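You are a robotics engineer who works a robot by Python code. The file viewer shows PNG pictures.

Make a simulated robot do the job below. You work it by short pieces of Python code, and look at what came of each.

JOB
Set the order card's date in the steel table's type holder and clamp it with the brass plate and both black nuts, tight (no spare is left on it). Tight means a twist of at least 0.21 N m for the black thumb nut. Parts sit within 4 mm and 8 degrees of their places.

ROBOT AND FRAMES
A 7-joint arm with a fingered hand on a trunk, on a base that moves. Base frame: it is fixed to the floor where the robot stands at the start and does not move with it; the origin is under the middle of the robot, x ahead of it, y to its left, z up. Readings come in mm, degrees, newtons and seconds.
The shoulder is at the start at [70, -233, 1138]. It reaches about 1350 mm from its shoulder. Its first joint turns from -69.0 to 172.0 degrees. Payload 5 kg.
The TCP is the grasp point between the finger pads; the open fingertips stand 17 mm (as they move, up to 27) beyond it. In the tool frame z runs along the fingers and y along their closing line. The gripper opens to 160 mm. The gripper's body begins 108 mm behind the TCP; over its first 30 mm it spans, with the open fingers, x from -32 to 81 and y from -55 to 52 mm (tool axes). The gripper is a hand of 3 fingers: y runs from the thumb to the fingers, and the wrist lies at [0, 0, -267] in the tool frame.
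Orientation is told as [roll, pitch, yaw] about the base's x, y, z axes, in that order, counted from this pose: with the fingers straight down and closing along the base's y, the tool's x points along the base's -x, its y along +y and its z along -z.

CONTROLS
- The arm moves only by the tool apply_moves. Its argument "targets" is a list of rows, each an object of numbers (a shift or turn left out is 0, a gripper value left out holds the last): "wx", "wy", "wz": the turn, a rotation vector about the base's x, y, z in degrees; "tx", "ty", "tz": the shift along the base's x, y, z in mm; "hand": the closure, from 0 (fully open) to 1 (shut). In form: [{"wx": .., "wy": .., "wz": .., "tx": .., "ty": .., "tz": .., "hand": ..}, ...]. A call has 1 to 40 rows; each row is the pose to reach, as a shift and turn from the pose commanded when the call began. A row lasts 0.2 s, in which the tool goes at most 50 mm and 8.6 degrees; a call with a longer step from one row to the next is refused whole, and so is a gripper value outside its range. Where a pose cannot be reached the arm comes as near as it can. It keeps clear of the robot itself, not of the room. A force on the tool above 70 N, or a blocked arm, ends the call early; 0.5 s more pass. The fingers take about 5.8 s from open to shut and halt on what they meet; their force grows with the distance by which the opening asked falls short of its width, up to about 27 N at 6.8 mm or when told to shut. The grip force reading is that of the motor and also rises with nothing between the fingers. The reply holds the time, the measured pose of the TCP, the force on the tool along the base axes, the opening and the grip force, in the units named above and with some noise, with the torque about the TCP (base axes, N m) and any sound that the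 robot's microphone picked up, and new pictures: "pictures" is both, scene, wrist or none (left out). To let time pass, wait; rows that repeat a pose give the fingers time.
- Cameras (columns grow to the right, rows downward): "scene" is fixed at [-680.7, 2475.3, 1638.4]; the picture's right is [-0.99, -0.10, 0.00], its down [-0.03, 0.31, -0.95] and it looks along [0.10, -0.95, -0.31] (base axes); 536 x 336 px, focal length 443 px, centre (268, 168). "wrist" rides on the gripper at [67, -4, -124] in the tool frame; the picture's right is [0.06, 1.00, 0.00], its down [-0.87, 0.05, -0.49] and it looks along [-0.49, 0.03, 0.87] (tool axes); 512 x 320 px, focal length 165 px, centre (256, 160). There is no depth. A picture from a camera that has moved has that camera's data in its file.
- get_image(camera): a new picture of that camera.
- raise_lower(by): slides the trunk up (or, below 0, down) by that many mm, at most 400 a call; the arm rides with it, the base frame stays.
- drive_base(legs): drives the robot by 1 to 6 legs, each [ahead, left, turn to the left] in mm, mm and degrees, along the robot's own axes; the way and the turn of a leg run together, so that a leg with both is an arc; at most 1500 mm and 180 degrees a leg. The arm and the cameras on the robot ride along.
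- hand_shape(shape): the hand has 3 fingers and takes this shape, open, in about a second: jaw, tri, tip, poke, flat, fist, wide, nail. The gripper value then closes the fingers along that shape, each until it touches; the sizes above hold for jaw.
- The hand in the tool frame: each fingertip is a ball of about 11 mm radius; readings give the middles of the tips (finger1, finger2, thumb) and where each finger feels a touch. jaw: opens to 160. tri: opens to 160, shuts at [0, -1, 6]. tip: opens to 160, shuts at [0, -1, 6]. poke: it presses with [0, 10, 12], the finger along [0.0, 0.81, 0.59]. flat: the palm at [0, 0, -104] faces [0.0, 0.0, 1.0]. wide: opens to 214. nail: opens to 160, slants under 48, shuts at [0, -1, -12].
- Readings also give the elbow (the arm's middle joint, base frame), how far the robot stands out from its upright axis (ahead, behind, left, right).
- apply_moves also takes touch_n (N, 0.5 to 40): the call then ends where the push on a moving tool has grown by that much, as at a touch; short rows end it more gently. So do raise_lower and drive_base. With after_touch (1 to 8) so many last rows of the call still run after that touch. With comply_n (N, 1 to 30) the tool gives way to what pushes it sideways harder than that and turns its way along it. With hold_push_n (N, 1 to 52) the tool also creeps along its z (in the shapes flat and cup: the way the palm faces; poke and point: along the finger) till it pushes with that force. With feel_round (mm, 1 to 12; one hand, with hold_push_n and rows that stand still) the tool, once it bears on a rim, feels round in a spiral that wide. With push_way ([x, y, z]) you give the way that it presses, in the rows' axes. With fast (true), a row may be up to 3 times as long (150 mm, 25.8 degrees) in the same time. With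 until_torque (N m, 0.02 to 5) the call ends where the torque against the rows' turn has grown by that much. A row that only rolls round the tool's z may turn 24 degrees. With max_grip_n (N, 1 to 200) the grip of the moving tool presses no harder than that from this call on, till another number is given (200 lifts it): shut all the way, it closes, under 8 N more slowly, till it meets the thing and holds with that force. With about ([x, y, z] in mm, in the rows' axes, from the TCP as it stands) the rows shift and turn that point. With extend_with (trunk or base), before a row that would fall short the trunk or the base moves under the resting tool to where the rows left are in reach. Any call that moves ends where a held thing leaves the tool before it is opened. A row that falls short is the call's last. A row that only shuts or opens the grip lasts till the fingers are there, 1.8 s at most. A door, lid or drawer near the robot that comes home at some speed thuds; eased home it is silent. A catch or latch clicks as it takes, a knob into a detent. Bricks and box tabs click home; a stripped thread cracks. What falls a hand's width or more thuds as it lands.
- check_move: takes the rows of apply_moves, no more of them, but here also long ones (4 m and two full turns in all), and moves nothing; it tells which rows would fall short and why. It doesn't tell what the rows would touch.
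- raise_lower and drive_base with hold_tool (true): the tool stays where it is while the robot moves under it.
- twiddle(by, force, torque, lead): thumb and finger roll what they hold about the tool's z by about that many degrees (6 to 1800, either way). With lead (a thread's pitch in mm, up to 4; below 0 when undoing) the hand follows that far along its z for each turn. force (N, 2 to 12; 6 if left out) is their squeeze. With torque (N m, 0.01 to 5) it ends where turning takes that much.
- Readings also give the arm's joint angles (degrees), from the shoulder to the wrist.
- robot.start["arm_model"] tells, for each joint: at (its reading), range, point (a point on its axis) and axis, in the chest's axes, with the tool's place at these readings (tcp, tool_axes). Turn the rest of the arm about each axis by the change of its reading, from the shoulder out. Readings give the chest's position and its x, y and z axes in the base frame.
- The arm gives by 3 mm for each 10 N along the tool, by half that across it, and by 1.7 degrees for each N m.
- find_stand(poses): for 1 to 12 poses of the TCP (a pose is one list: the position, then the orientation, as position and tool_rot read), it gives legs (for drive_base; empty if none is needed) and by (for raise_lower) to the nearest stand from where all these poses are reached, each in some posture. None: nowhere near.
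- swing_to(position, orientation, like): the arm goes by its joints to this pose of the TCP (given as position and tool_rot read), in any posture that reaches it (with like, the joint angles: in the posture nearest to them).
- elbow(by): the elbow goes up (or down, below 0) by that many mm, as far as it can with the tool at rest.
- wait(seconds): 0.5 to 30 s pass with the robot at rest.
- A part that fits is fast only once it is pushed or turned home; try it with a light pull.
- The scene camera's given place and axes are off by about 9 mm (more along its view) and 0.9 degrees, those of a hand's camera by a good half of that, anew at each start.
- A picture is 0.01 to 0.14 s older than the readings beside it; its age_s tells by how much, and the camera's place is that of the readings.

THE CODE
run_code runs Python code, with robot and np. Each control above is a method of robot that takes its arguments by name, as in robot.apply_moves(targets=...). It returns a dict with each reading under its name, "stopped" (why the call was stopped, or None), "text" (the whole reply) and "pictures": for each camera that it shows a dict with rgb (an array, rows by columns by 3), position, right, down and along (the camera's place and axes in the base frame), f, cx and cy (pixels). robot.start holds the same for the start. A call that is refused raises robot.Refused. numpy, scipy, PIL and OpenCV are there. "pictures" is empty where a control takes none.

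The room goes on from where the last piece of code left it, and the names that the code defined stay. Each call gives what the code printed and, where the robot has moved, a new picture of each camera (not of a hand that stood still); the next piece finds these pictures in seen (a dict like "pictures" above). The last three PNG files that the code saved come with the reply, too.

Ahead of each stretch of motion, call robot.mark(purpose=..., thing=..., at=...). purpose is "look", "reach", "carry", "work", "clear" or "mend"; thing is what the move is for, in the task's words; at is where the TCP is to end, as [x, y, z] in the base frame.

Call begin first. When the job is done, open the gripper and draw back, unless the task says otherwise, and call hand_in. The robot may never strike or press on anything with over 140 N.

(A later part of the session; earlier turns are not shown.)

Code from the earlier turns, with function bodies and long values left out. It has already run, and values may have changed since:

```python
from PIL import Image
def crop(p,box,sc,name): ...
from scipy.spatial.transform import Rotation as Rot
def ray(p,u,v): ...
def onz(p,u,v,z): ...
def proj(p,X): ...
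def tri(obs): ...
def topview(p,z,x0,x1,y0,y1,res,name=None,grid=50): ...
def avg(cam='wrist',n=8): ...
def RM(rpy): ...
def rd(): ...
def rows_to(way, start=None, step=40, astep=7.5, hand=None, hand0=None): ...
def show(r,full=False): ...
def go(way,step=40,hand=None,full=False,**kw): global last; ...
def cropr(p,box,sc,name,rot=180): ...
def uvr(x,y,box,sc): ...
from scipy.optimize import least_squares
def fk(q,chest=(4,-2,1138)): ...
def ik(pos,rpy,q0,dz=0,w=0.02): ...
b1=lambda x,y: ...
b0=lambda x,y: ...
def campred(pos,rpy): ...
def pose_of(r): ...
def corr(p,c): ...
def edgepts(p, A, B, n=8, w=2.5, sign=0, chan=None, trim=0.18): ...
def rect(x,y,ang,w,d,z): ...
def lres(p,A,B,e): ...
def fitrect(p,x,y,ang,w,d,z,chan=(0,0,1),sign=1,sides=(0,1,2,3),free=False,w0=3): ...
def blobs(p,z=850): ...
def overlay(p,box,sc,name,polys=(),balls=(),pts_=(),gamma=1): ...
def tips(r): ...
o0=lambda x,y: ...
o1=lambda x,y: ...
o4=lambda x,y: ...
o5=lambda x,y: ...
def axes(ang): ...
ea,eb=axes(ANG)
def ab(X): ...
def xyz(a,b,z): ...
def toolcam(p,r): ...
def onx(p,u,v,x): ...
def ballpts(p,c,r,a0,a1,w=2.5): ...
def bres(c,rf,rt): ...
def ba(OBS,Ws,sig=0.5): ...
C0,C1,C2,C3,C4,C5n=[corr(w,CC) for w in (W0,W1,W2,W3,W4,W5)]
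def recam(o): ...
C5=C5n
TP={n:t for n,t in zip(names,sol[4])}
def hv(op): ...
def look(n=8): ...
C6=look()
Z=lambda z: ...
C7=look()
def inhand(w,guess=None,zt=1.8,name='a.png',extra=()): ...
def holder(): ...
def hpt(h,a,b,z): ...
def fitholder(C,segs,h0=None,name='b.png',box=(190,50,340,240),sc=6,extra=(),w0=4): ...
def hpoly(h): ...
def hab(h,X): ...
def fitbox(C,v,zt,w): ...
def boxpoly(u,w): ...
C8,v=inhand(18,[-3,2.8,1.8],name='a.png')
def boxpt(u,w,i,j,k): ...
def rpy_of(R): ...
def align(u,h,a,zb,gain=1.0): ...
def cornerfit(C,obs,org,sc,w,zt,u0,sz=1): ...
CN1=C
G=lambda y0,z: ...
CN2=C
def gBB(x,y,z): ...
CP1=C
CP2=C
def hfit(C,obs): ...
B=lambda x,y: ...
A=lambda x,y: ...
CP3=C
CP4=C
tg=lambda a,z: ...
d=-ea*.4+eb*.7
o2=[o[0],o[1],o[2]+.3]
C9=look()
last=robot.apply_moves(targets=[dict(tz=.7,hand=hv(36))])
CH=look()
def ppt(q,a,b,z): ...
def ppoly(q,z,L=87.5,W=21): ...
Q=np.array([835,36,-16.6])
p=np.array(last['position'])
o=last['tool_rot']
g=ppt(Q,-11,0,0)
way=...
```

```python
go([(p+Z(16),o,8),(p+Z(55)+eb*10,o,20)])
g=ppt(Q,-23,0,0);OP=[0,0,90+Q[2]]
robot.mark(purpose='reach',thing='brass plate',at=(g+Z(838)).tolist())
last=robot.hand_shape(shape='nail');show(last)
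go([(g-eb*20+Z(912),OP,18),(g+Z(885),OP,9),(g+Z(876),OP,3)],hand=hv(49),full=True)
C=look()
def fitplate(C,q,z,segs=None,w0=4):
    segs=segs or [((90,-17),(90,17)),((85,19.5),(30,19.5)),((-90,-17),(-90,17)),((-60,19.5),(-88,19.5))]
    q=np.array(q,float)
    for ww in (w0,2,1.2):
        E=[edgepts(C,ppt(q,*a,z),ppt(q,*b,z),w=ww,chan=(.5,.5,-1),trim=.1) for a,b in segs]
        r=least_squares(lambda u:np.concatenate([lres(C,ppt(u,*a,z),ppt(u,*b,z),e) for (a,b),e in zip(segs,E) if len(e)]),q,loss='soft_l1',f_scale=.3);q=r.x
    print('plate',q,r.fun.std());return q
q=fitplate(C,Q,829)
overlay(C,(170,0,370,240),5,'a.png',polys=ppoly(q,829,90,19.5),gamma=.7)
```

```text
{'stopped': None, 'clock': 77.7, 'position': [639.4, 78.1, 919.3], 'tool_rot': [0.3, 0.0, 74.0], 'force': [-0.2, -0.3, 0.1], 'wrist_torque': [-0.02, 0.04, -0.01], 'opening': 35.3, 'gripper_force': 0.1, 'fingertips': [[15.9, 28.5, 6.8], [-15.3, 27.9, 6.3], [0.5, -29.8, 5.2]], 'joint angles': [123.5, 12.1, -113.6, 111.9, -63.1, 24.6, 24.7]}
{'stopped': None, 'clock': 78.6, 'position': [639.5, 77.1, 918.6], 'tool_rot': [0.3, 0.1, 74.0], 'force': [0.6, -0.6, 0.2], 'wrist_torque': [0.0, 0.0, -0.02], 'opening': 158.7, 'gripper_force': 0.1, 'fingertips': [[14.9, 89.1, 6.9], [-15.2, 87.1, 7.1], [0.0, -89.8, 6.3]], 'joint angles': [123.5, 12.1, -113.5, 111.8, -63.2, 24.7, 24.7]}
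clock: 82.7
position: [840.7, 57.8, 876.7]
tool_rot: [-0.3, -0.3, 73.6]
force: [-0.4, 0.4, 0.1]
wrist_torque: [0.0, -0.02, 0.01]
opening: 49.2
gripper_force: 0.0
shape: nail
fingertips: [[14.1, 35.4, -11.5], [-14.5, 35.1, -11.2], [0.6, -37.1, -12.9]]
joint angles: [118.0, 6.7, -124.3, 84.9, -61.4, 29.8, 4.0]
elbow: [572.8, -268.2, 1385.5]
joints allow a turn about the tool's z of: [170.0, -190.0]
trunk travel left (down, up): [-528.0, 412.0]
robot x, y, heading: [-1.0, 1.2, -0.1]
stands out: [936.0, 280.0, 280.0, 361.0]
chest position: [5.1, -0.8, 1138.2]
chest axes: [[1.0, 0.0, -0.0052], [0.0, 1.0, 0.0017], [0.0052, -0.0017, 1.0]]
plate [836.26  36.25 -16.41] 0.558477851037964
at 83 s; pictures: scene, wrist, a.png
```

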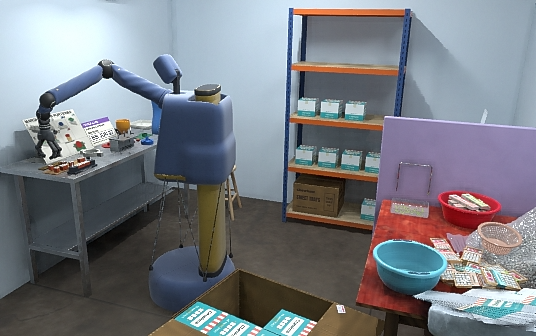

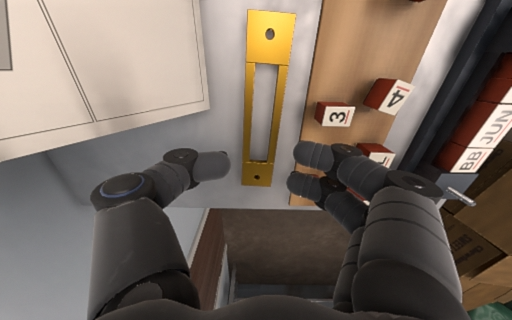

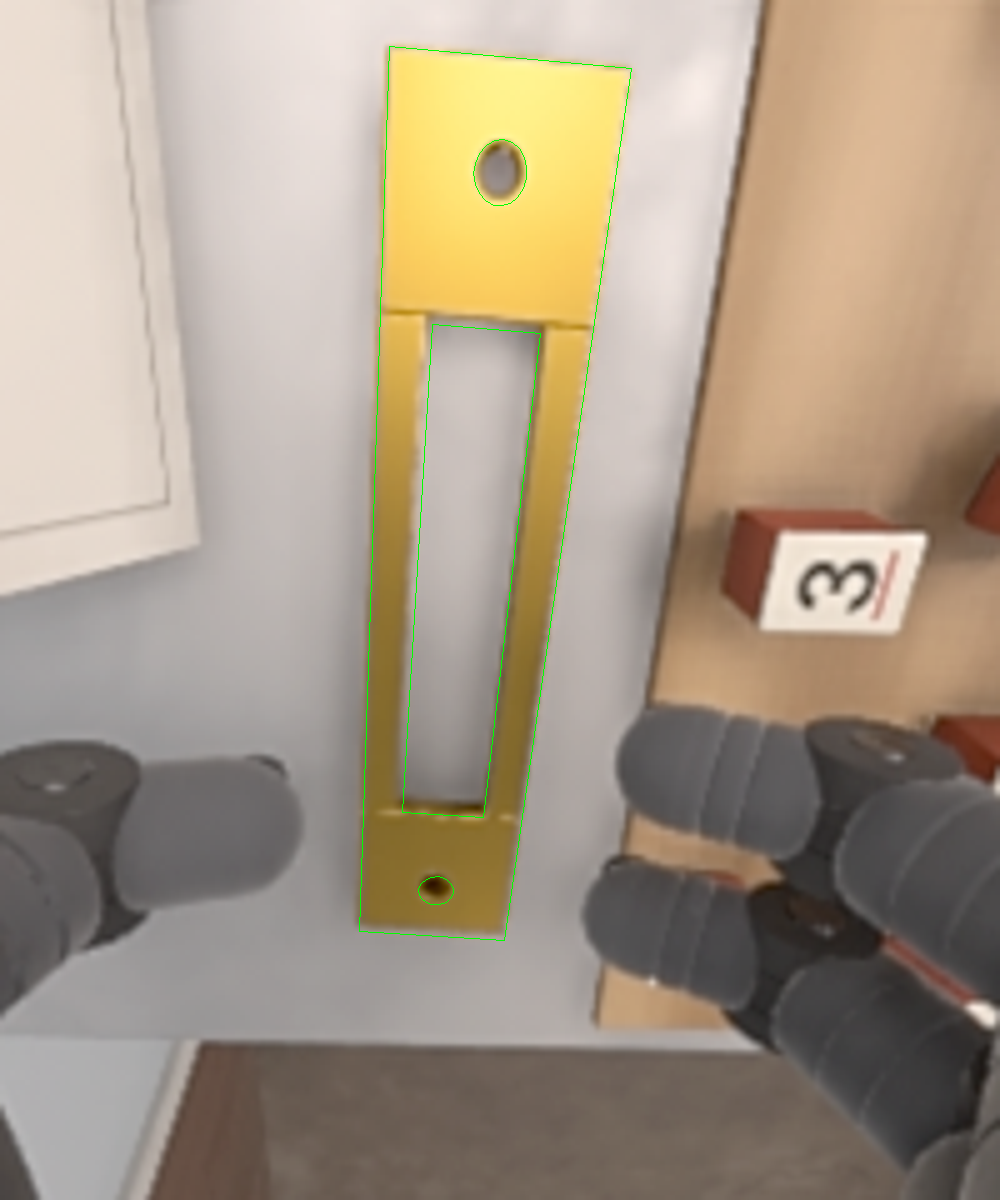

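```python
def qab(q,X): A,B=axes(q[2]);d=np.array(X)-[q[0],q[1],0];return np.array([d@A,d@B,d[2]])
for x,y,z in [(760,632,853),(898,635,853),(680,540,827),(655,700,827),(200,543,824),(500,172,829),(436,887,829)]: print(qab(q,onz(C,170+x/5,y/5,z)))
print([qab(q,c+[1,1,0]) for c in rect(*TP['2b'][:3],18,26,853)])
print([qab(q,c+[1,1,0]) for c in rect(*TP['JUL'][:3],40,26,853)])
TC=toolcam(C,last)
print('dip',onx(TC,170+882/5,742/5,27),'pip',onx(TC,411,181,28),'th dip',onx(TC,170+55/5,772/5,13))
```

```text
[  6.34 -55.1  853.  ]
[  7.61 -81.07 853.  ]
[ 16.77 -44.37 827.  ]
[-19.09 -46.53 827.  ]
[  8.35  56.31 824.  ]
[ 75.13   0.01 829.  ]
[-73.93  -0.07 829.  ]
[array([-83.79, -77.94, 853.  ]), array([-65.82, -78.89, 853.  ]), array([-64.43, -52.93, 853.  ]), array([-82.41, -51.97, 853.  ])]
[array([ -56.97, -138.  ,  853.  ]), array([ -17.02, -136.05,  853.  ]), array([ -18.29, -110.08,  853.  ]), array([ -58.24, -112.03,  853.  ])]
dip [ 27.    55.56 -21.3 ] pip [ 28.    70.06 -59.55] th dip [ 13.   -62.91 -19.39]
at 83 s; pictures: none, as the robot has not moved
```

```python
g=ppt(q,-22.5,0,0);OP=[0,0,90+q[2]]
robot.mark(purpose='reach',thing='brass plate',at=(g+Z(823)).tolist())
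go([(g+Z(850),OP,7),(g+Z(828),OP,4),(g+Z(820),OP,1.5)],touch_n=3,full=True)
C=look()
overlay(C,(170,0,370,240),5,'a.png',polys=ppoly(q,829,90,19.5),gamma=.7)
```

```text
clock: 86.9
position: [843.4, 58.2, 819.8]
tool_rot: [0.1, 0.3, 73.6]
force: [0.6, 0.0, 0.9]
wrist_torque: [0.01, 0.07, 0.02]
opening: 49.0
gripper_force: 0.0
shape: nail
fingertips: [[14.1, 35.4, -11.5], [-14.5, 35.1, -11.2], [0.6, -37.1, -12.9]]
touch: [[12.2, 42.1, -3.9], [-21.6, 28.8, 0.0], -]
joint angles: [114.0, 5.9, -125.2, 83.8, -60.3, 27.0, 3.9]
elbow: [594.0, -260.5, 1347.1]
joints allow a turn about the tool's z of: [170.0, -190.0]
trunk travel left (down, up): [-529.0, 411.0]
robot x, y, heading: [-1.0, 1.2, -0.1]
stands out: [938.0, 280.0, 280.0, 355.0]
chest position: [5.2, -0.9, 1138.2]
chest axes: [[1.0, 0.0, -0.0053], [0.0, 1.0, 0.0018], [0.0053, -0.0018, 1.0]]
stopped in row 16: the force on the tool changed by as much as was asked; the commanded pose now lies on the row's line, as far along as the tool got
at 87 s; pictures: scene, wrist, a.png
```

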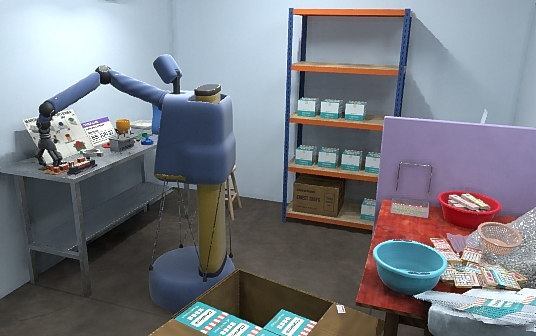

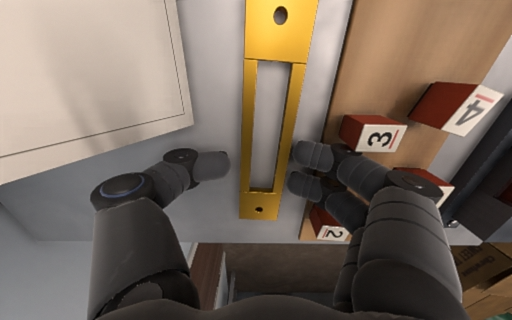

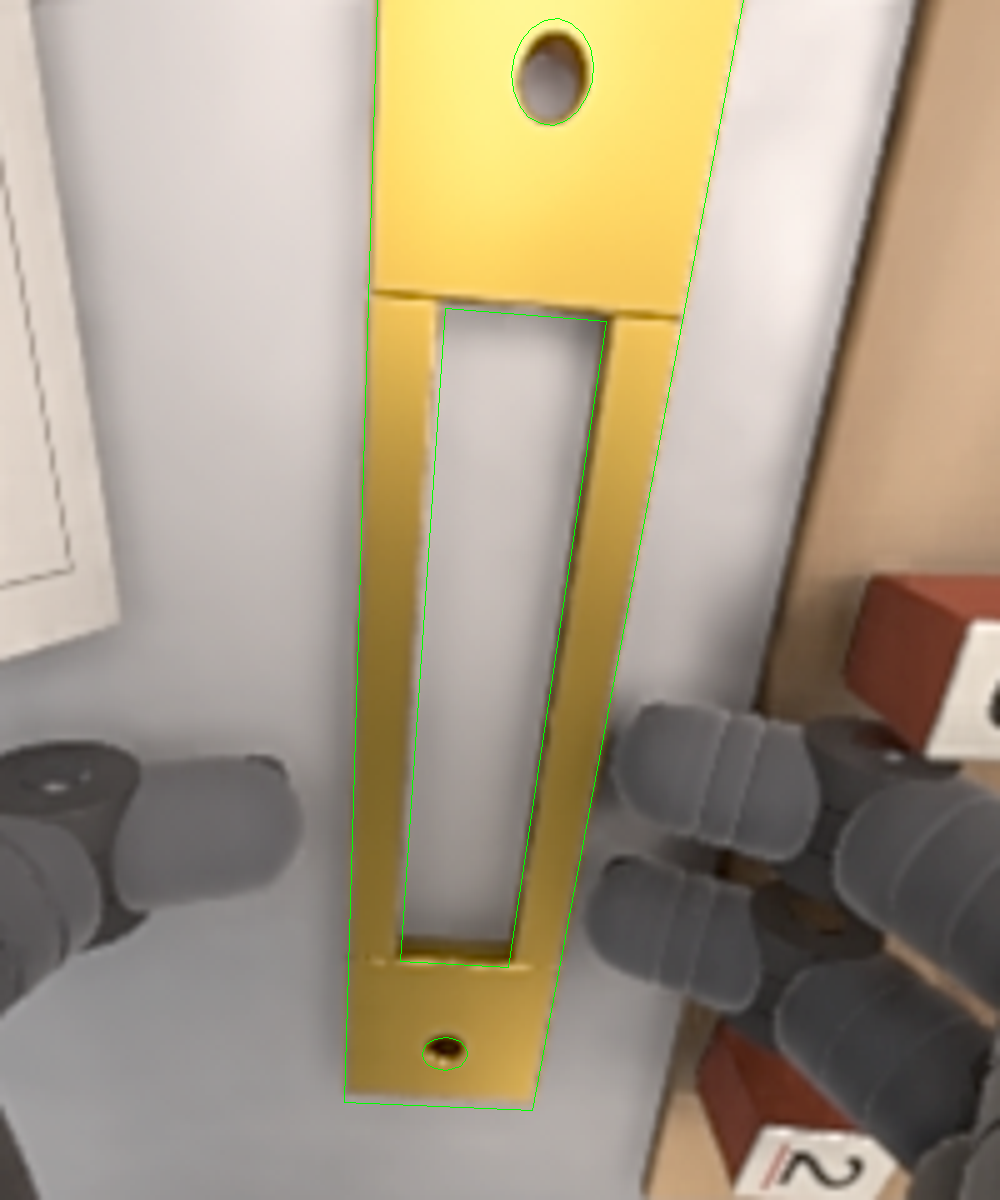

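```python
last=robot.apply_moves(targets=[dict(hand=1)]*2,max_grip_n=18,hold_push_n=3);show(last,True)
C=look()
overlay(C,(170,0,370,240),5,'b.png',polys=ppoly(q,829,90,19.5),gamma=.7)
robot.mark(purpose='carry',thing='brass plate',at=xyz(-22,0,861).tolist())
if 28<last['opening']<42:
    last=robot.apply_moves(targets=[dict(tz=z) for z in (3,7,12,18,18)]);show(last,True)
    C=look()
    overlay(C,(170,0,370,240),5,'a.png',polys=ppoly(q,last['position'][2]+9,90,19.5),gamma=.7)
```

```text
clock: 88.5
position: [843.2, 58.4, 819.8]
tool_rot: [0.0, 0.3, 73.5]
force: [-1.1, -0.4, 4.4]
mean force: [-0.51, -0.35, 3.91]
wrist_torque: [0.03, -0.02, -0.02]
opening: 35.4
gripper_force: 15.0
shape: nail
fingertips: [[15.3, 29.2, -12.1], [-15.7, 28.2, -13.7], [0.3, -26.3, -13.9]]
touch: [[15.5, 21.0, -8.6], [-15.2, 21.5, -7.3], [-1.1, -18.6, -6.1]]
joint angles: [114.0, 5.9, -125.1, 83.9, -60.3, 26.8, 4.1]
elbow: [594.0, -260.5, 1347.1]
joints allow a turn about the tool's z of: [170.0, -190.0]
trunk travel left (down, up): [-529.0, 411.0]
robot x, y, heading: [-1.0, 1.2, -0.1]
stands out: [934.0, 280.0, 280.0, 355.0]
chest position: [4.8, -0.9, 1138.3]
chest axes: [[1.0, 0.0, -0.0049], [0.0, 1.0, 0.0018], [0.0049, -0.0018, 1.0]]
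clock: 89.7
position: [844.4, 58.8, 835.8]
tool_rot: [0.0, 0.3, 73.6]
force: [-0.3, -0.3, 0.7]
wrist_torque: [0.02, -0.04, -0.04]
opening: 29.2
gripper_force: 0.1
shape: nail
fingertips: [[14.6, 25.3, -12.0], [-14.8, 25.4, -11.7], [-0.4, -25.0, -13.7]]
joint angles: [114.9, 6.1, -124.7, 83.9, -61.1, 27.7, 3.7]
elbow: [589.5, -260.2, 1351.5]
joints allow a turn about the tool's z of: [170.0, -190.0]
trunk travel left (down, up): [-529.0, 411.0]
robot x, y, heading: [-1.0, 1.2, -0.1]
stands out: [933.0, 280.0, 280.0, 357.0]
chest position: [5.1, -1.0, 1138.2]
chest axes: [[1.0, 0.0, -0.0052], [0.0, 1.0, 0.0018], [0.0052, -0.0018, 1.0]]
stopped in row 5: the held thing left the tool; the commanded pose is now the measured one
at 90 s; pictures: scene, wrist, b.png, a.png
```

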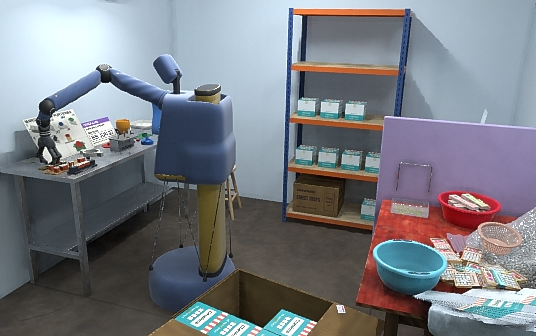

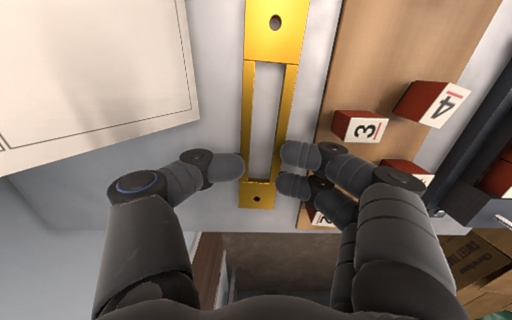

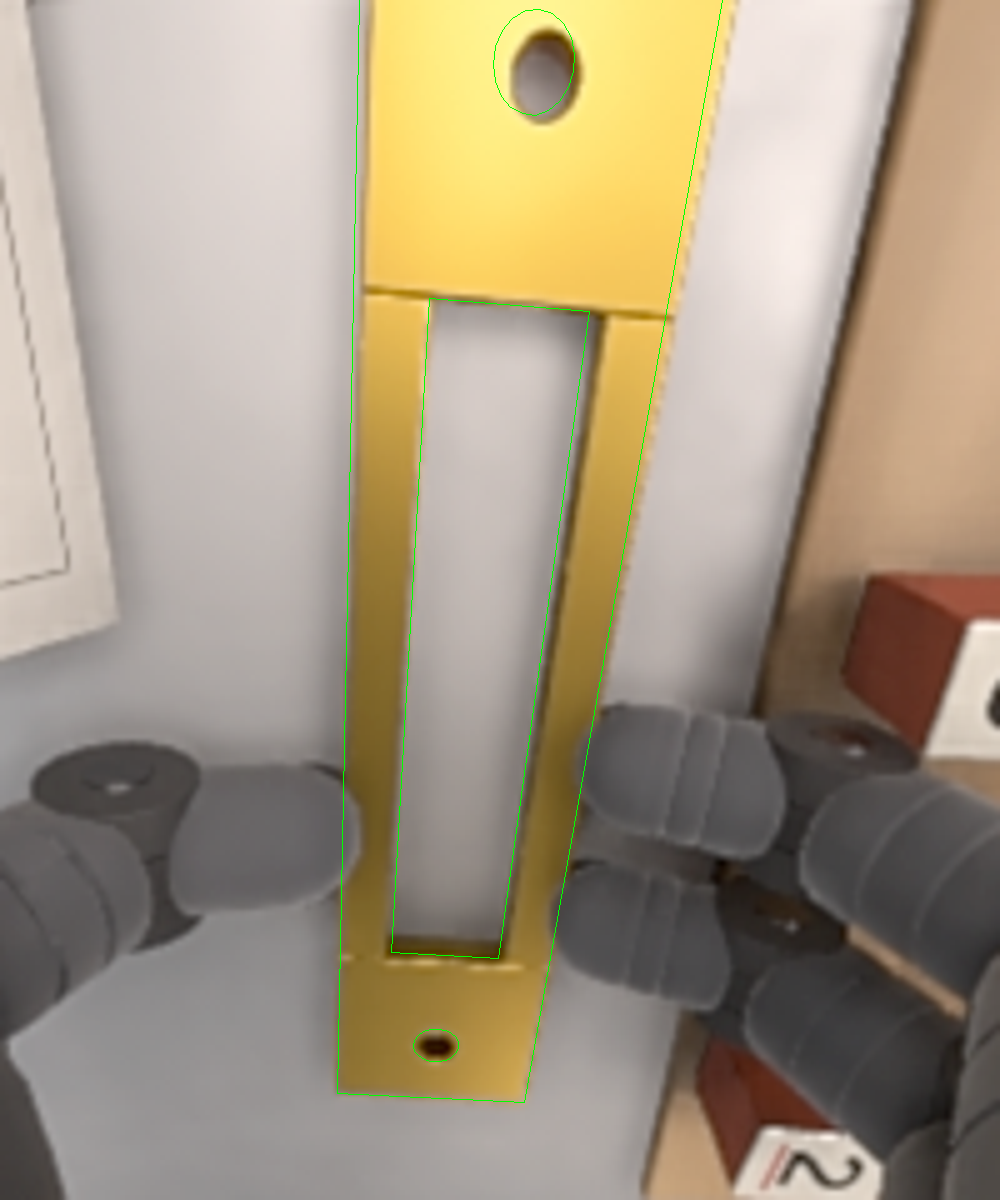

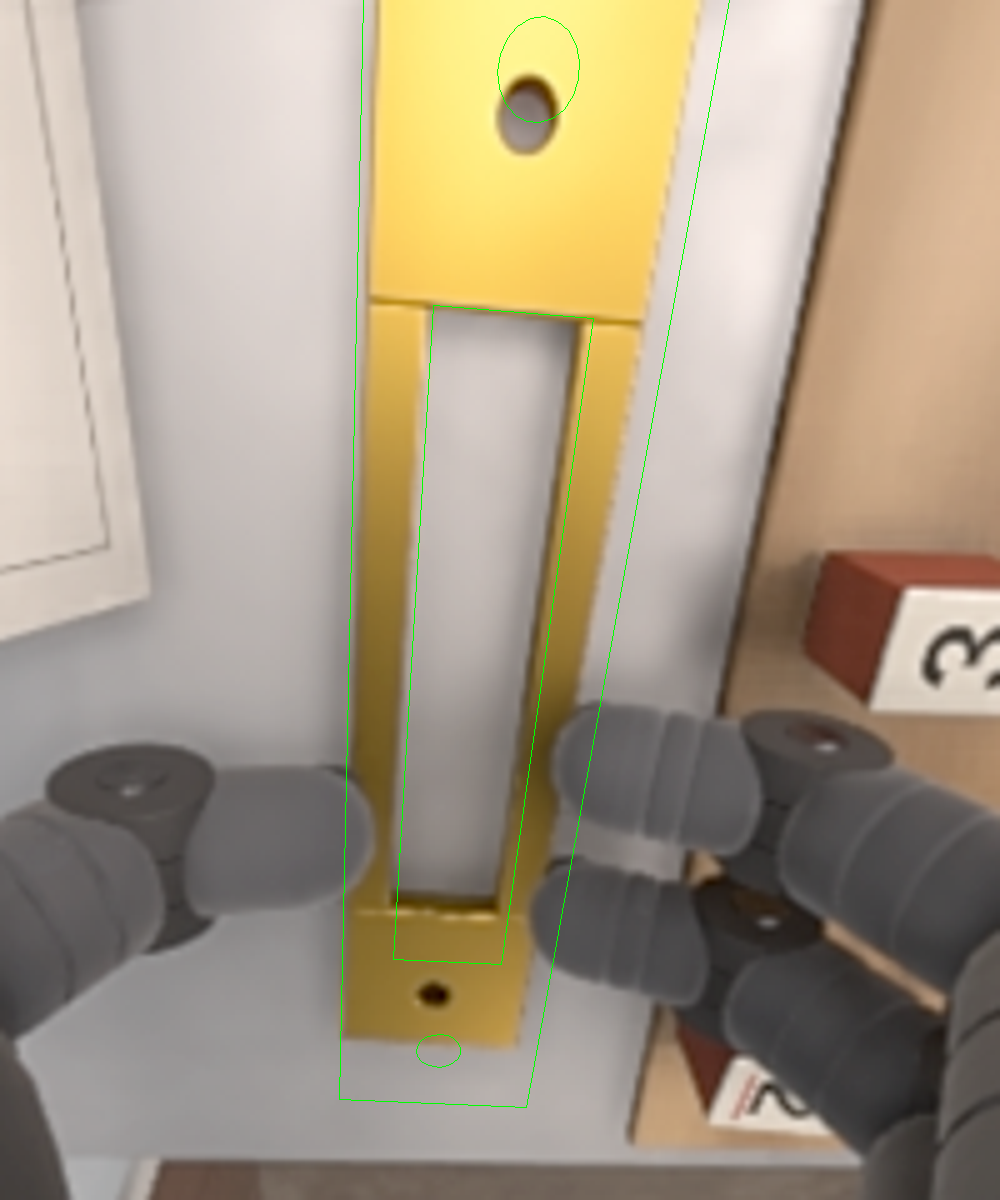

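```python
PSEG=[((80,19.5),(10,19.5)),((80,-19.5),(10,-19.5)),((-90,-17),(-90,17)),((-60,19.5),(-88,19.5)),((53,-8),(53,8))]
q=fitplate(C,q,828,PSEG)
qa,qb=axes(q[2])
def lean(yaw,deg): return rpy_of(Rot.from_rotvec(-axes(yaw-90)[0]*np.radians(deg)).as_matrix()@RM([0,0,yaw]))
g=ppt(q,-22.5,0,0);OP=lean(90+q[2],2.2);print(g,OP,last['position'])
robot.mark(purpose='mend',thing='brass plate',at=(g+Z(820)-qa*24+qb*16).tolist())
go([(g+Z(833),OP,5)],hand=hv(47))
go([(g+Z(825),OP,4),(g+Z(818),OP,1.5)],touch_n=3,full=True)
last=robot.apply_moves(targets=[dict(hand=1)]*2,max_grip_n=10,hold_push_n=7);show(last,True)
C=look()
overlay(C,(170,0,370,240),5,'a.png',gamma=.7)
```

```text
plate [836.37  36.68 -16.95] 0.15365379489410758
[842.93  58.2    0.  ] [ 2.2   0.   73.05] [844.4, 58.8, 835.8]
{'stopped': None, 'clock': 90.5, 'position': [842.4, 56.4, 832.4], 'tool_rot': [2.0, -0.1, 73.2], 'force': [-1.5, 1.0, 0.0], 'wrist_torque': [0.02, 0.03, -0.04], 'opening': 48.2, 'gripper_force': 0.0, 'fingertips': [[14.3, 33.8, -11.9], [-14.9, 34.6, -12.1], [-0.2, -36.2, -11.8]], 'joint angles': [114.3, 6.5, -124.5, 83.1, -61.2, 29.3, 3.3]}
clock: 92.1
position: [842.7, 59.3, 819.9]
tool_rot: [2.5, 0.1, 73.0]
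force: [0.5, 0.3, 2.7]
wrist_torque: [-0.04, -0.09, -0.01]
opening: 47.9
gripper_force: 0.0
shape: nail
fingertips: [[14.3, 33.8, -11.9], [-14.9, 34.6, -12.1], [0.9, -35.2, -14.7]]
touch: [-, -, [0.0, -35.1, -1.9]]
joint angles: [113.3, 6.1, -124.6, 82.4, -61.0, 29.1, 3.1]
elbow: [595.5, -262.7, 1342.9]
joints allow a turn about the tool's z of: [170.0, -190.0]
trunk travel left (down, up): [-529.0, 411.0]
robot x, y, heading: [-1.0, 1.2, -0.1]
stands out: [939.0, 280.0, 280.0, 357.0]
chest position: [5.2, -0.9, 1138.2]
chest axes: [[1.0, 0.0, -0.0053], [0.0, 1.0, 0.0018], [0.0053, -0.0018, 1.0]]
clock: 93.8
position: [841.8, 59.5, 818.7]
tool_rot: [2.4, 0.0, 73.0]
force: [-2.0, -0.6, 7.9]
mean force: [-0.97, -0.78, 6.06]
wrist_torque: [-0.04, -0.05, -0.04]
opening: 35.6
gripper_force: 4.9
shape: nail
fingertips: [[14.7, 27.4, -12.0], [-14.5, 28.2, -11.7], [0.4, -30.1, -13.8]]
touch: [[14.4, 20.0, -7.7], [-15.1, 20.3, -8.1], [0.0, -23.8, -7.1]]
joint angles: [113.1, 6.0, -124.6, 82.3, -61.0, 29.0, 3.1]
elbow: [595.0, -262.1, 1337.4]
joints allow a turn about the tool's z of: [170.0, -190.0]
trunk travel left (down, up): [-529.0, 411.0]
robot x, y, heading: [-1.0, 1.2, -0.1]
stands out: [936.0, 280.0, 280.0, 357.0]
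chest position: [5.1, -2.2, 1138.6]
chest axes: [[1.0, 0.0, -0.0045], [0.0, 1.0, 0.0019], [0.0045, -0.0019, 1.0]]
at 94 s; pictures: scene, wrist, a.png
```

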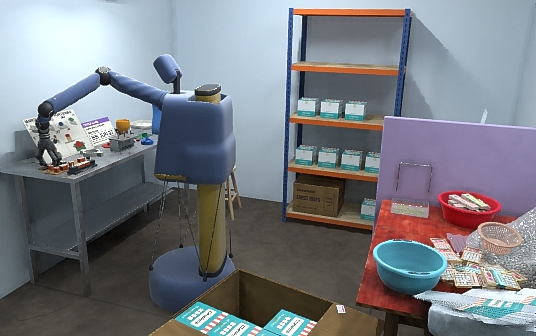

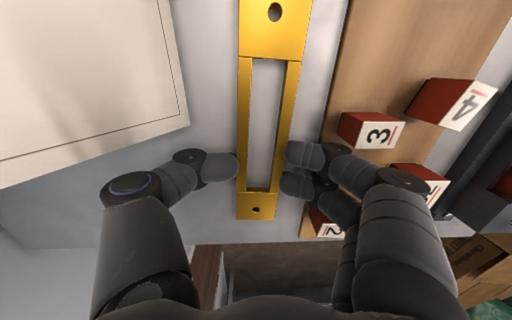

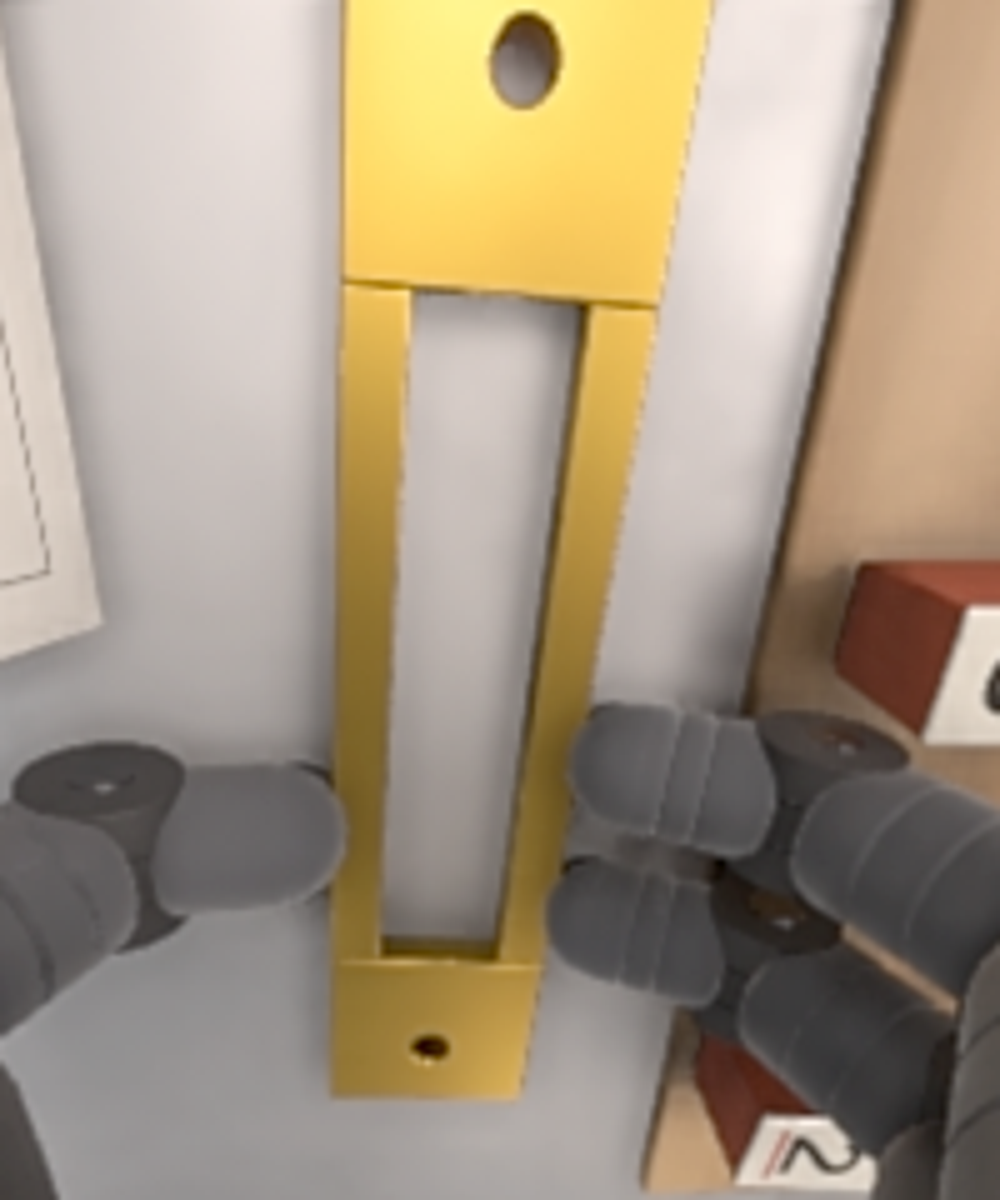

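```python
p=np.array(last['position']);o=last['tool_rot']
go([(p+Z(1.5)+qb*1,o,2),(p+Z(1.8)+qb*14-qa*10,o,4),(p+Z(1.8)+qb*16-qa*24,o,4),(p+Z(1.8)+qb*16-qa*24,o,4)],full=True)
C=look()
q2=fitplate(C,np.r_[ppt(q,-24,16,0)[:2],q[2]],828,PSEG)
print(qab(q2,last['position']),qab(q,[q2[0],q2[1],0]))
overlay(C,(120,0,400,250),4,'a.png',polys=ppoly(q2,828,90,19.5),gamma=.7)
```

```text
clock: 96.0
position: [864.0, 77.2, 819.4]
tool_rot: [2.5, 0.2, 73.0]
force: [-0.6, -2.9, 6.1]
wrist_torque: [-0.01, -0.03, -0.02]
opening: 35.1
gripper_force: 5.5
shape: nail
fingertips: [[14.7, 27.4, -12.0], [-14.5, 28.2, -11.7], [-0.5, -28.6, -14.3]]
touch: [[16.1, 18.9, -8.0], [-14.3, 20.3, -8.0], [-0.2, -23.9, -7.6]]
joint angles: [112.2, 3.4, -125.1, 77.1, -61.6, 31.0, 1.1]
elbow: [602.8, -237.5, 1333.0]
joints allow a turn about the tool's z of: [180.0, -190.0]
trunk travel left (down, up): [-529.0, 411.0]
robot x, y, heading: [-1.0, 1.2, -0.1]
stands out: [958.0, 280.0, 280.0, 332.0]
chest position: [5.4, -2.0, 1138.5]
chest axes: [[1.0, -0.0001, -0.0048], [0.0001, 1.0, 0.0017], [0.0048, -0.0017, 1.0]]
plate [859.22  52.68 -17.06] 0.3760880130199639
[-24.85  -2.62 819.4 ] [-21.97  17.19   0.  ]
at 96 s; pictures: scene, wrist, a.png
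```

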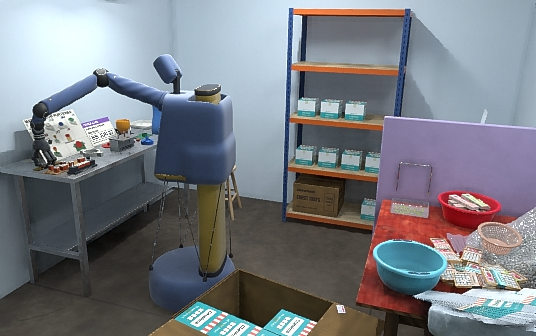

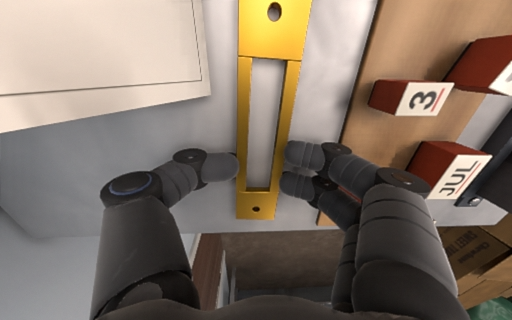

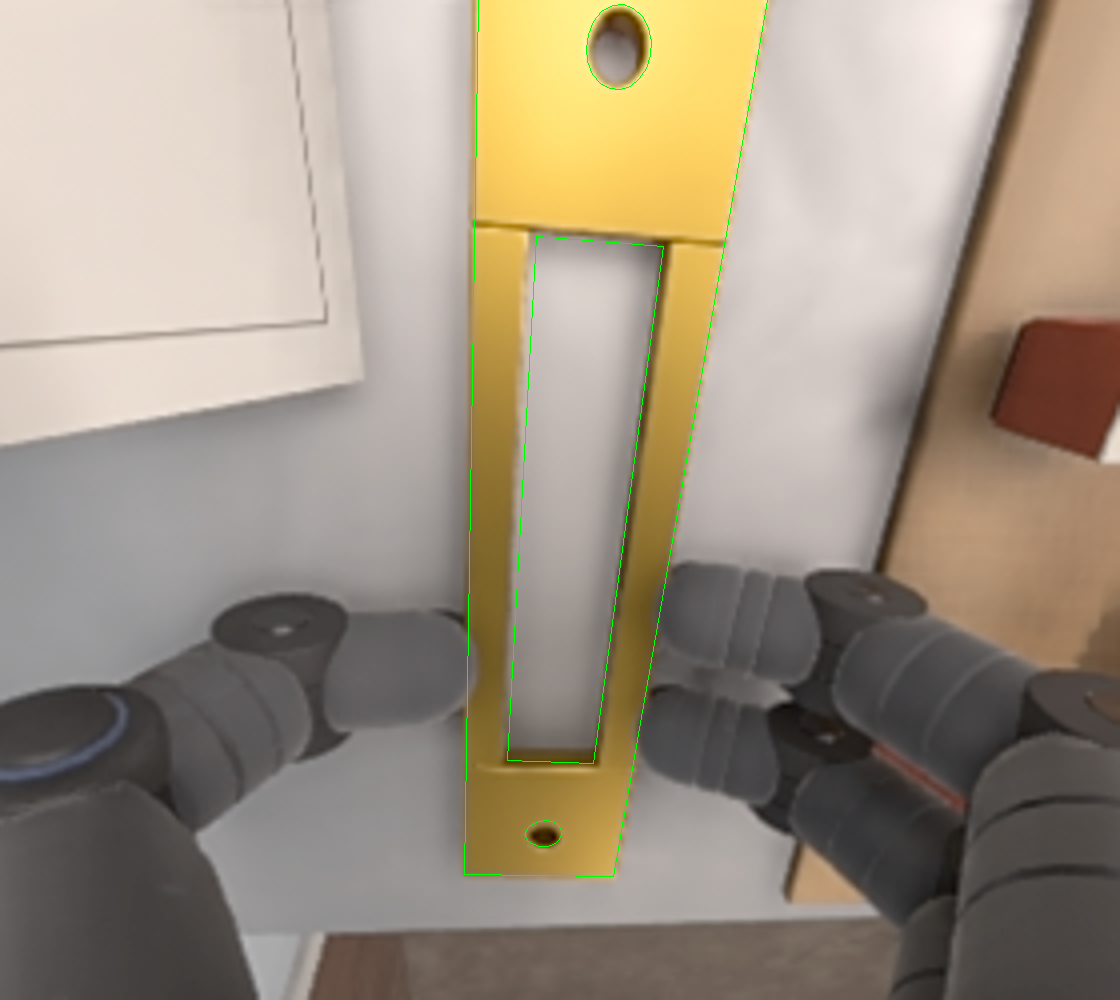

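```python
q=q2;qa,qb=axes(q[2])
p=np.array(last['position']);o=last['tool_rot']
g=ppt(q,0,-1,0);OP=lean(90+q[2],1.7)
robot.mark(purpose='mend',thing='brass plate',at=(g+Z(819)).tolist())
go([(p+Z(5)+qb*1.2,o,6)],hand=hv(44))
go([(g+Z(824),OP,5),(g+Z(818),OP,1.5)],touch_n=3,full=True)
last=robot.apply_moves(targets=[dict(hand=1)]*2,max_grip_n=20,hold_push_n=7);show(last,True)
C=look()
overlay(C,(170,0,370,240),5,'a.png',gamma=.7)
```

```text
{'stopped': None, 'clock': 96.8, 'position': [866.1, 75.9, 822.5], 'tool_rot': [2.6, 0.1, 73.0], 'force': [-0.4, 0.2, 0.5], 'wrist_torque': [0.0, 0.01, 0.01], 'opening': 39.5, 'gripper_force': 0.2, 'fingertips': [[15.5, 30.4, -12.2], [-15.7, 31.0, -11.2], [0.4, -32.9, -14.7]], 'joint angles': [112.4, 3.3, -125.0, 77.0, -61.8, 31.3, 0.9]}
clock: 99.0
position: [858.7, 53.5, 818.2]
tool_rot: [1.6, 0.0, 73.1]
force: [0.2, -0.5, 1.3]
wrist_torque: [-0.01, -0.06, 0.01]
opening: 41.6
gripper_force: 0.0
shape: nail
fingertips: [[15.0, 32.3, -12.4], [-15.4, 33.4, -11.1], [0.4, -32.9, -14.7]]
touch: [-, -, [0.2, -33.8, -1.8]]
joint angles: [112.8, 6.0, -124.8, 80.8, -61.4, 28.5, 1.7]
elbow: [594.6, -260.4, 1336.0]
joints allow a turn about the tool's z of: [180.0, -190.0]
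trunk travel left (down, up): [-529.0, 411.0]
robot x, y, heading: [-1.0, 1.2, -0.1]
stands out: [952.0, 280.0, 280.0, 357.0]
chest position: [6.3, -2.4, 1138.6]
chest axes: [[1.0, 0.0, -0.0054], [0.0, 1.0, 0.0018], [0.0054, -0.0018, 1.0]]
clock: 100.4
position: [858.9, 53.5, 818.0]
tool_rot: [1.3, 0.0, 73.0]
force: [-0.9, -0.7, 6.1]
mean force: [0.21, -0.7, 6.49]
wrist_torque: [-0.04, -0.06, -0.01]
opening: 36.0
gripper_force: 4.9
shape: nail
fingertips: [[15.2, 27.3, -11.8], [-14.7, 28.3, -12.5], [0.0, -28.8, -14.1]]
touch: [[15.1, 20.2, -9.1], [-15.1, 20.0, -9.2], [0.1, -23.8, -7.7]]
joint angles: [112.8, 6.0, -124.8, 80.8, -61.4, 28.3, 1.7]
elbow: [594.6, -260.4, 1336.0]
joints allow a turn about the tool's z of: [180.0, -190.0]
trunk travel left (down, up): [-529.0, 411.0]
robot x, y, heading: [-1.0, 1.2, -0.1]
stands out: [950.0, 280.0, 280.0, 357.0]
chest position: [5.7, -2.3, 1137.5]
chest axes: [[1.0, 0.0, -0.0048], [0.0, 1.0, 0.0018], [0.0048, -0.0018, 1.0]]
at 100 s; pictures: scene, wrist, a.png
```

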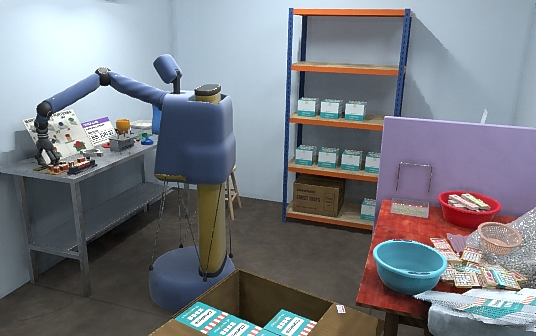

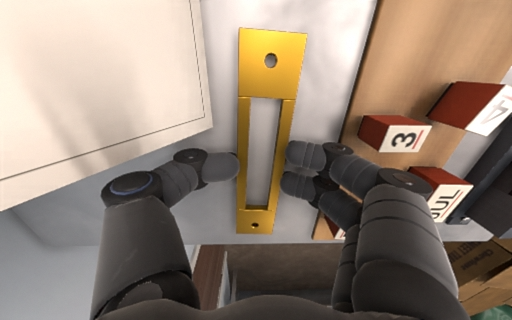

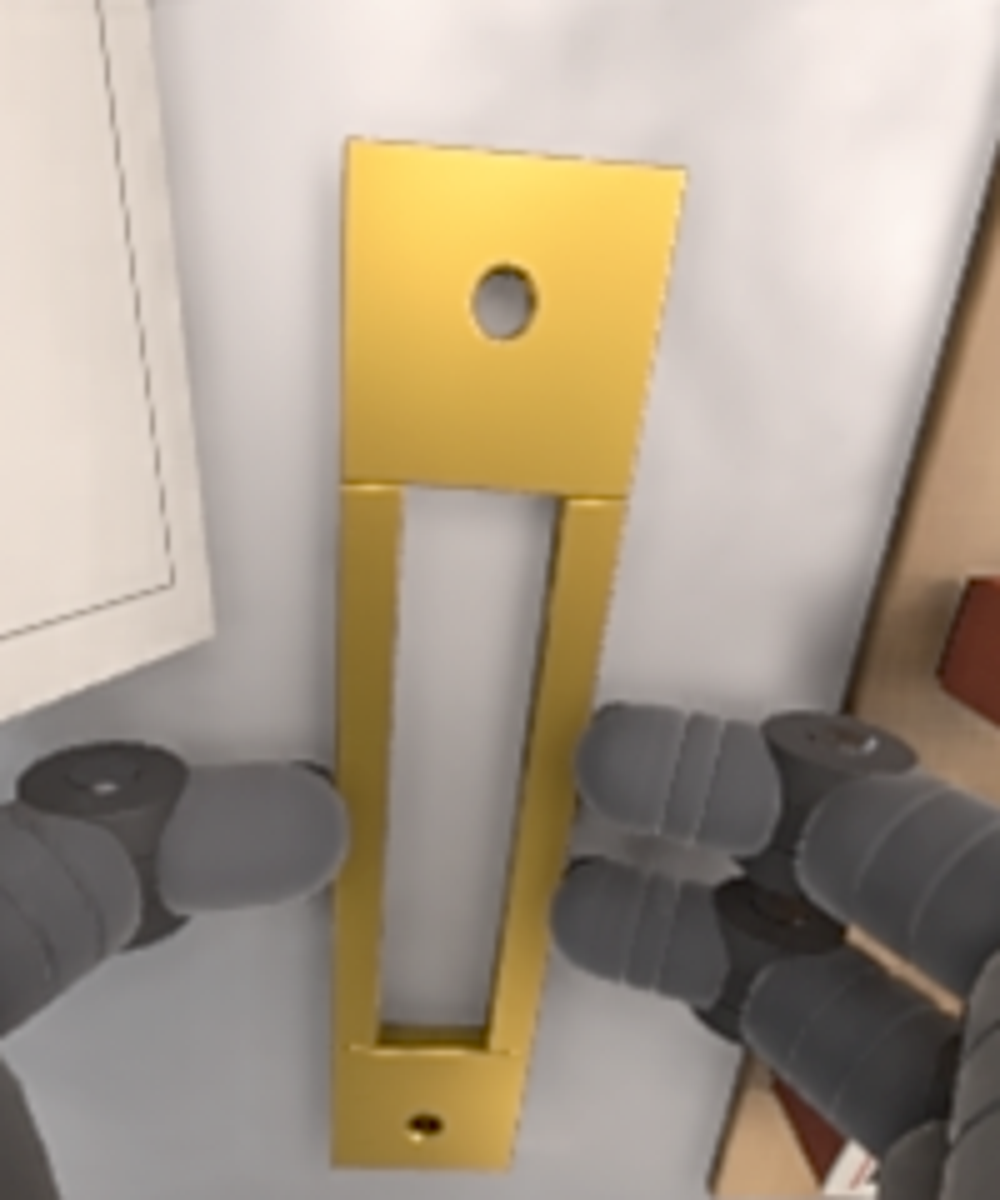

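```python
robot.mark(purpose='carry',thing='brass plate',at=xyz(0,0,858).tolist())
CG=C;rG=last
last=robot.apply_moves(targets=[dict(tz=z,hand=1) for z in (1,2.5,4.5,7,10,10,10)],max_grip_n=14);show(last,True)
C=look()
overlay(C,(170,0,370,240),5,'a.png',gamma=.7)
```

```text
clock: 102.2
position: [857.1, 53.9, 826.0]
tool_rot: [1.4, -0.1, 73.0]
force: [0.1, 0.2, 0.4]
mean force: [-0.39, 0.03, 0.01]
wrist_torque: [0.01, 0.01, 0.01]
opening: 26.5
gripper_force: 0.1
shape: nail
fingertips: [[15.2, 22.9, -12.0], [-15.0, 23.7, -11.4], [1.0, -24.2, -13.4]]
joint angles: [113.2, 6.0, -124.5, 80.7, -61.8, 28.9, 1.6]
elbow: [595.1, -259.9, 1339.4]
joints allow a turn about the tool's z of: [180.0, -190.0]
trunk travel left (down, up): [-529.0, 411.0]
robot x, y, heading: [-1.0, 1.2, -0.1]
stands out: [947.0, 280.0, 280.0, 357.0]
chest position: [6.0, -1.8, 1138.9]
chest axes: [[1.0, 0.0, -0.0054], [0.0, 1.0, 0.0018], [0.0054, -0.0018, 1.0]]
stopped in row 7: the held thing left the tool; the commanded pose is now the measured one
at 102 s; pictures: scene, wrist, a.png
```

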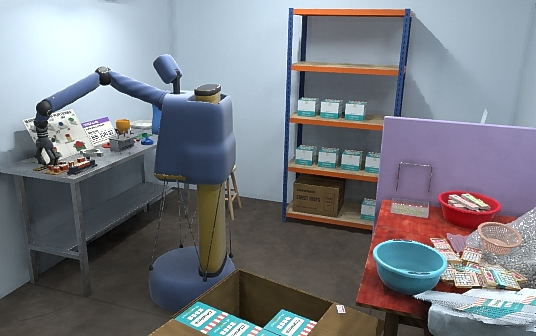

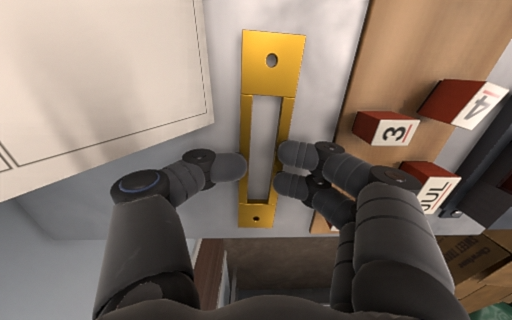

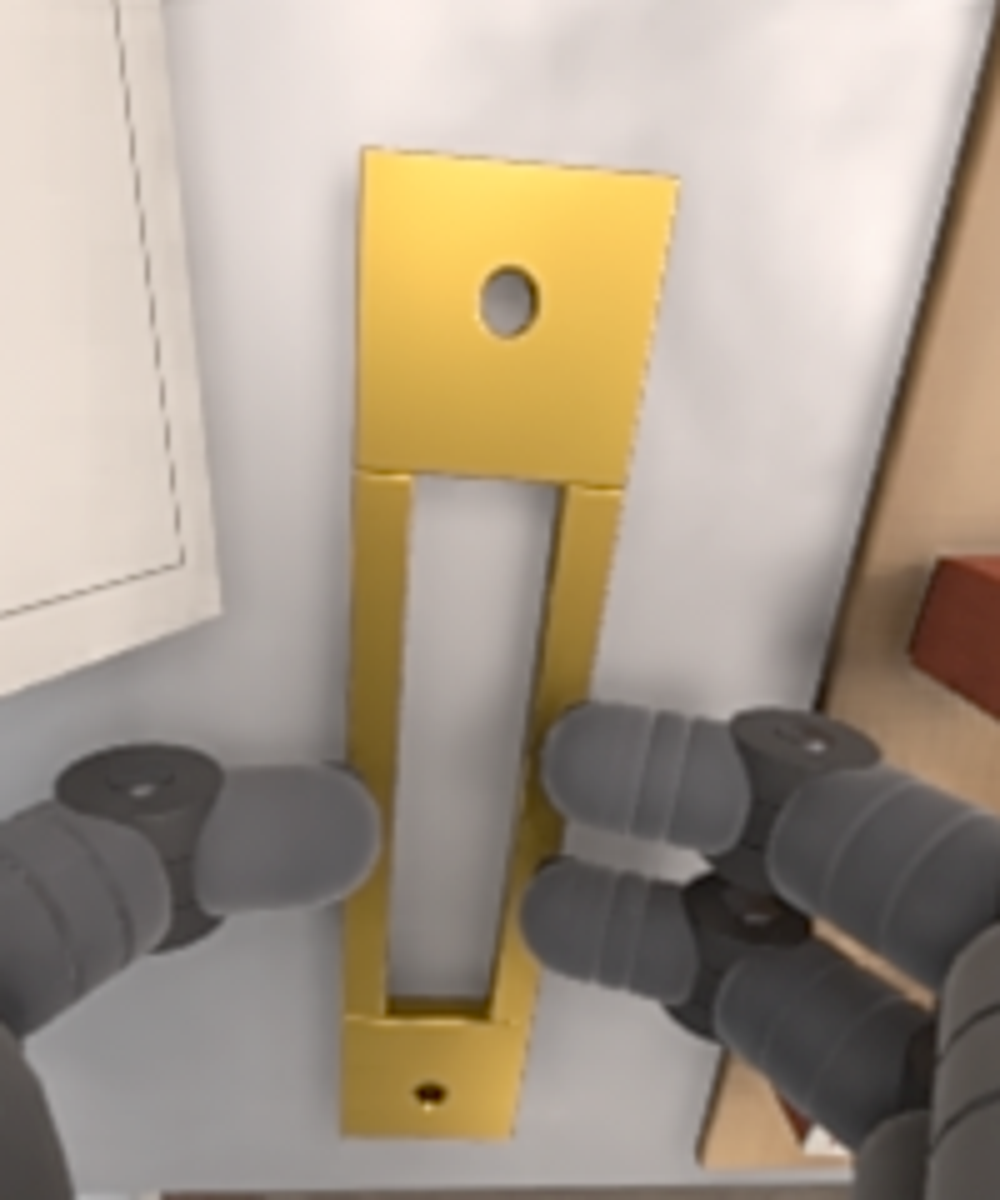

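```python
PSEG=[((80,19.5),(30,19.5)),((80,-19.5),(30,-19.5)),((-90,-17),(-90,17)),((-50,19.5),(-88,19.5)),((90,-17),(90,17)),((-50,-19.5),(-88,-19.5))]
q=fitplate(C,q,828,PSEG)
p=np.array(last['position']);o=last['tool_rot']
g=ppt(q,0,-.6,0);OP=lean(90+q[2],.8)
robot.mark(purpose='mend',thing='brass plate',at=(g+Z(835)).tolist())
go([(g+Z(888),OP,16)])
last=robot.hand_shape(shape='tip');show(last)
go([(g+Z(880),OP,.55),(g+Z(868),OP,2)],hand=hv(41))
go([(g+Z(852),OP,4)],hand=hv(41),touch_n=4)
C=look();q=fitplate(C,q,828,PSEG);print(qab(q,last['position']))
overlay(C,(170,0,370,240),5,'a.png',polys=ppoly(q,828,90,19.5),gamma=.7)
```

```text
plate [857.9   54.44 -16.94] 0.26093869608908493
{'stopped': None, 'clock': 103.6, 'position': [857.9, 55.4, 888.7], 'tool_rot': [0.8, 0.1, 73.0], 'force': [0.3, 0.0, -0.5], 'wrist_torque': [0.01, 0.0, 0.04], 'opening': 0.0, 'gripper_force': 13.7, 'fingertips': [[15.1, 6.0, -13.2], [-14.2, 5.6, -11.8], [0.5, -9.6, -14.1]], 'joint angles': [117.0, 6.2, -123.0, 80.7, -64.9, 31.6, 0.6]}
{'stopped': None, 'clock': 104.5, 'position': [857.9, 55.4, 888.3], 'tool_rot': [0.8, 0.2, 73.0], 'force': [0.1, -0.9, 0.2], 'wrist_torque': [0.0, 0.02, -0.02], 'opening': 157.8, 'gripper_force': 0.1, 'fingertips': [[15.4, 86.2, 7.6], [-15.2, 83.4, 8.6], [-0.5, -88.8, 6.5]], 'joint angles': [117.0, 6.2, -123.0, 80.7, -64.9, 31.6, 0.6]}
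{'stopped': None, 'clock': 111.5, 'position': [858.3, 54.9, 868.4], 'tool_rot': [0.8, 0.1, 73.0], 'force': [0.0, -0.5, 0.4], 'wrist_torque': [0.01, -0.01, 0.01], 'opening': 41.8, 'gripper_force': 0.0, 'fingertips': [[15.2, 30.9, 5.9], [-14.9, 31.1, 6.2], [0.5, -33.0, 5.0]], 'joint angles': [115.9, 6.2, -123.4, 81.0, -63.9, 30.4, 1.0]}
{'stopped': None, 'clock': 113.0, 'position': [855.5, 52.6, 853.6], 'tool_rot': [1.0, -0.3, 73.0], 'force': [0.1, 0.8, 0.0], 'wrist_torque': [-0.03, 0.01, 0.0], 'opening': 41.8, 'gripper_force': 0.1, 'fingertips': [[15.2, 30.9, 5.9], [-14.9, 31.1, 6.2], [0.5, -33.0, 5.0]], 'joint angles': [114.7, 6.7, -123.3, 81.4, -63.2, 29.4, 1.3]}
plate [856.96  54.71 -16.96] 0.26292238447406363
[  2.45  -0.78 853.6 ]
at 113 s; pictures: scene, wrist, a.png
```

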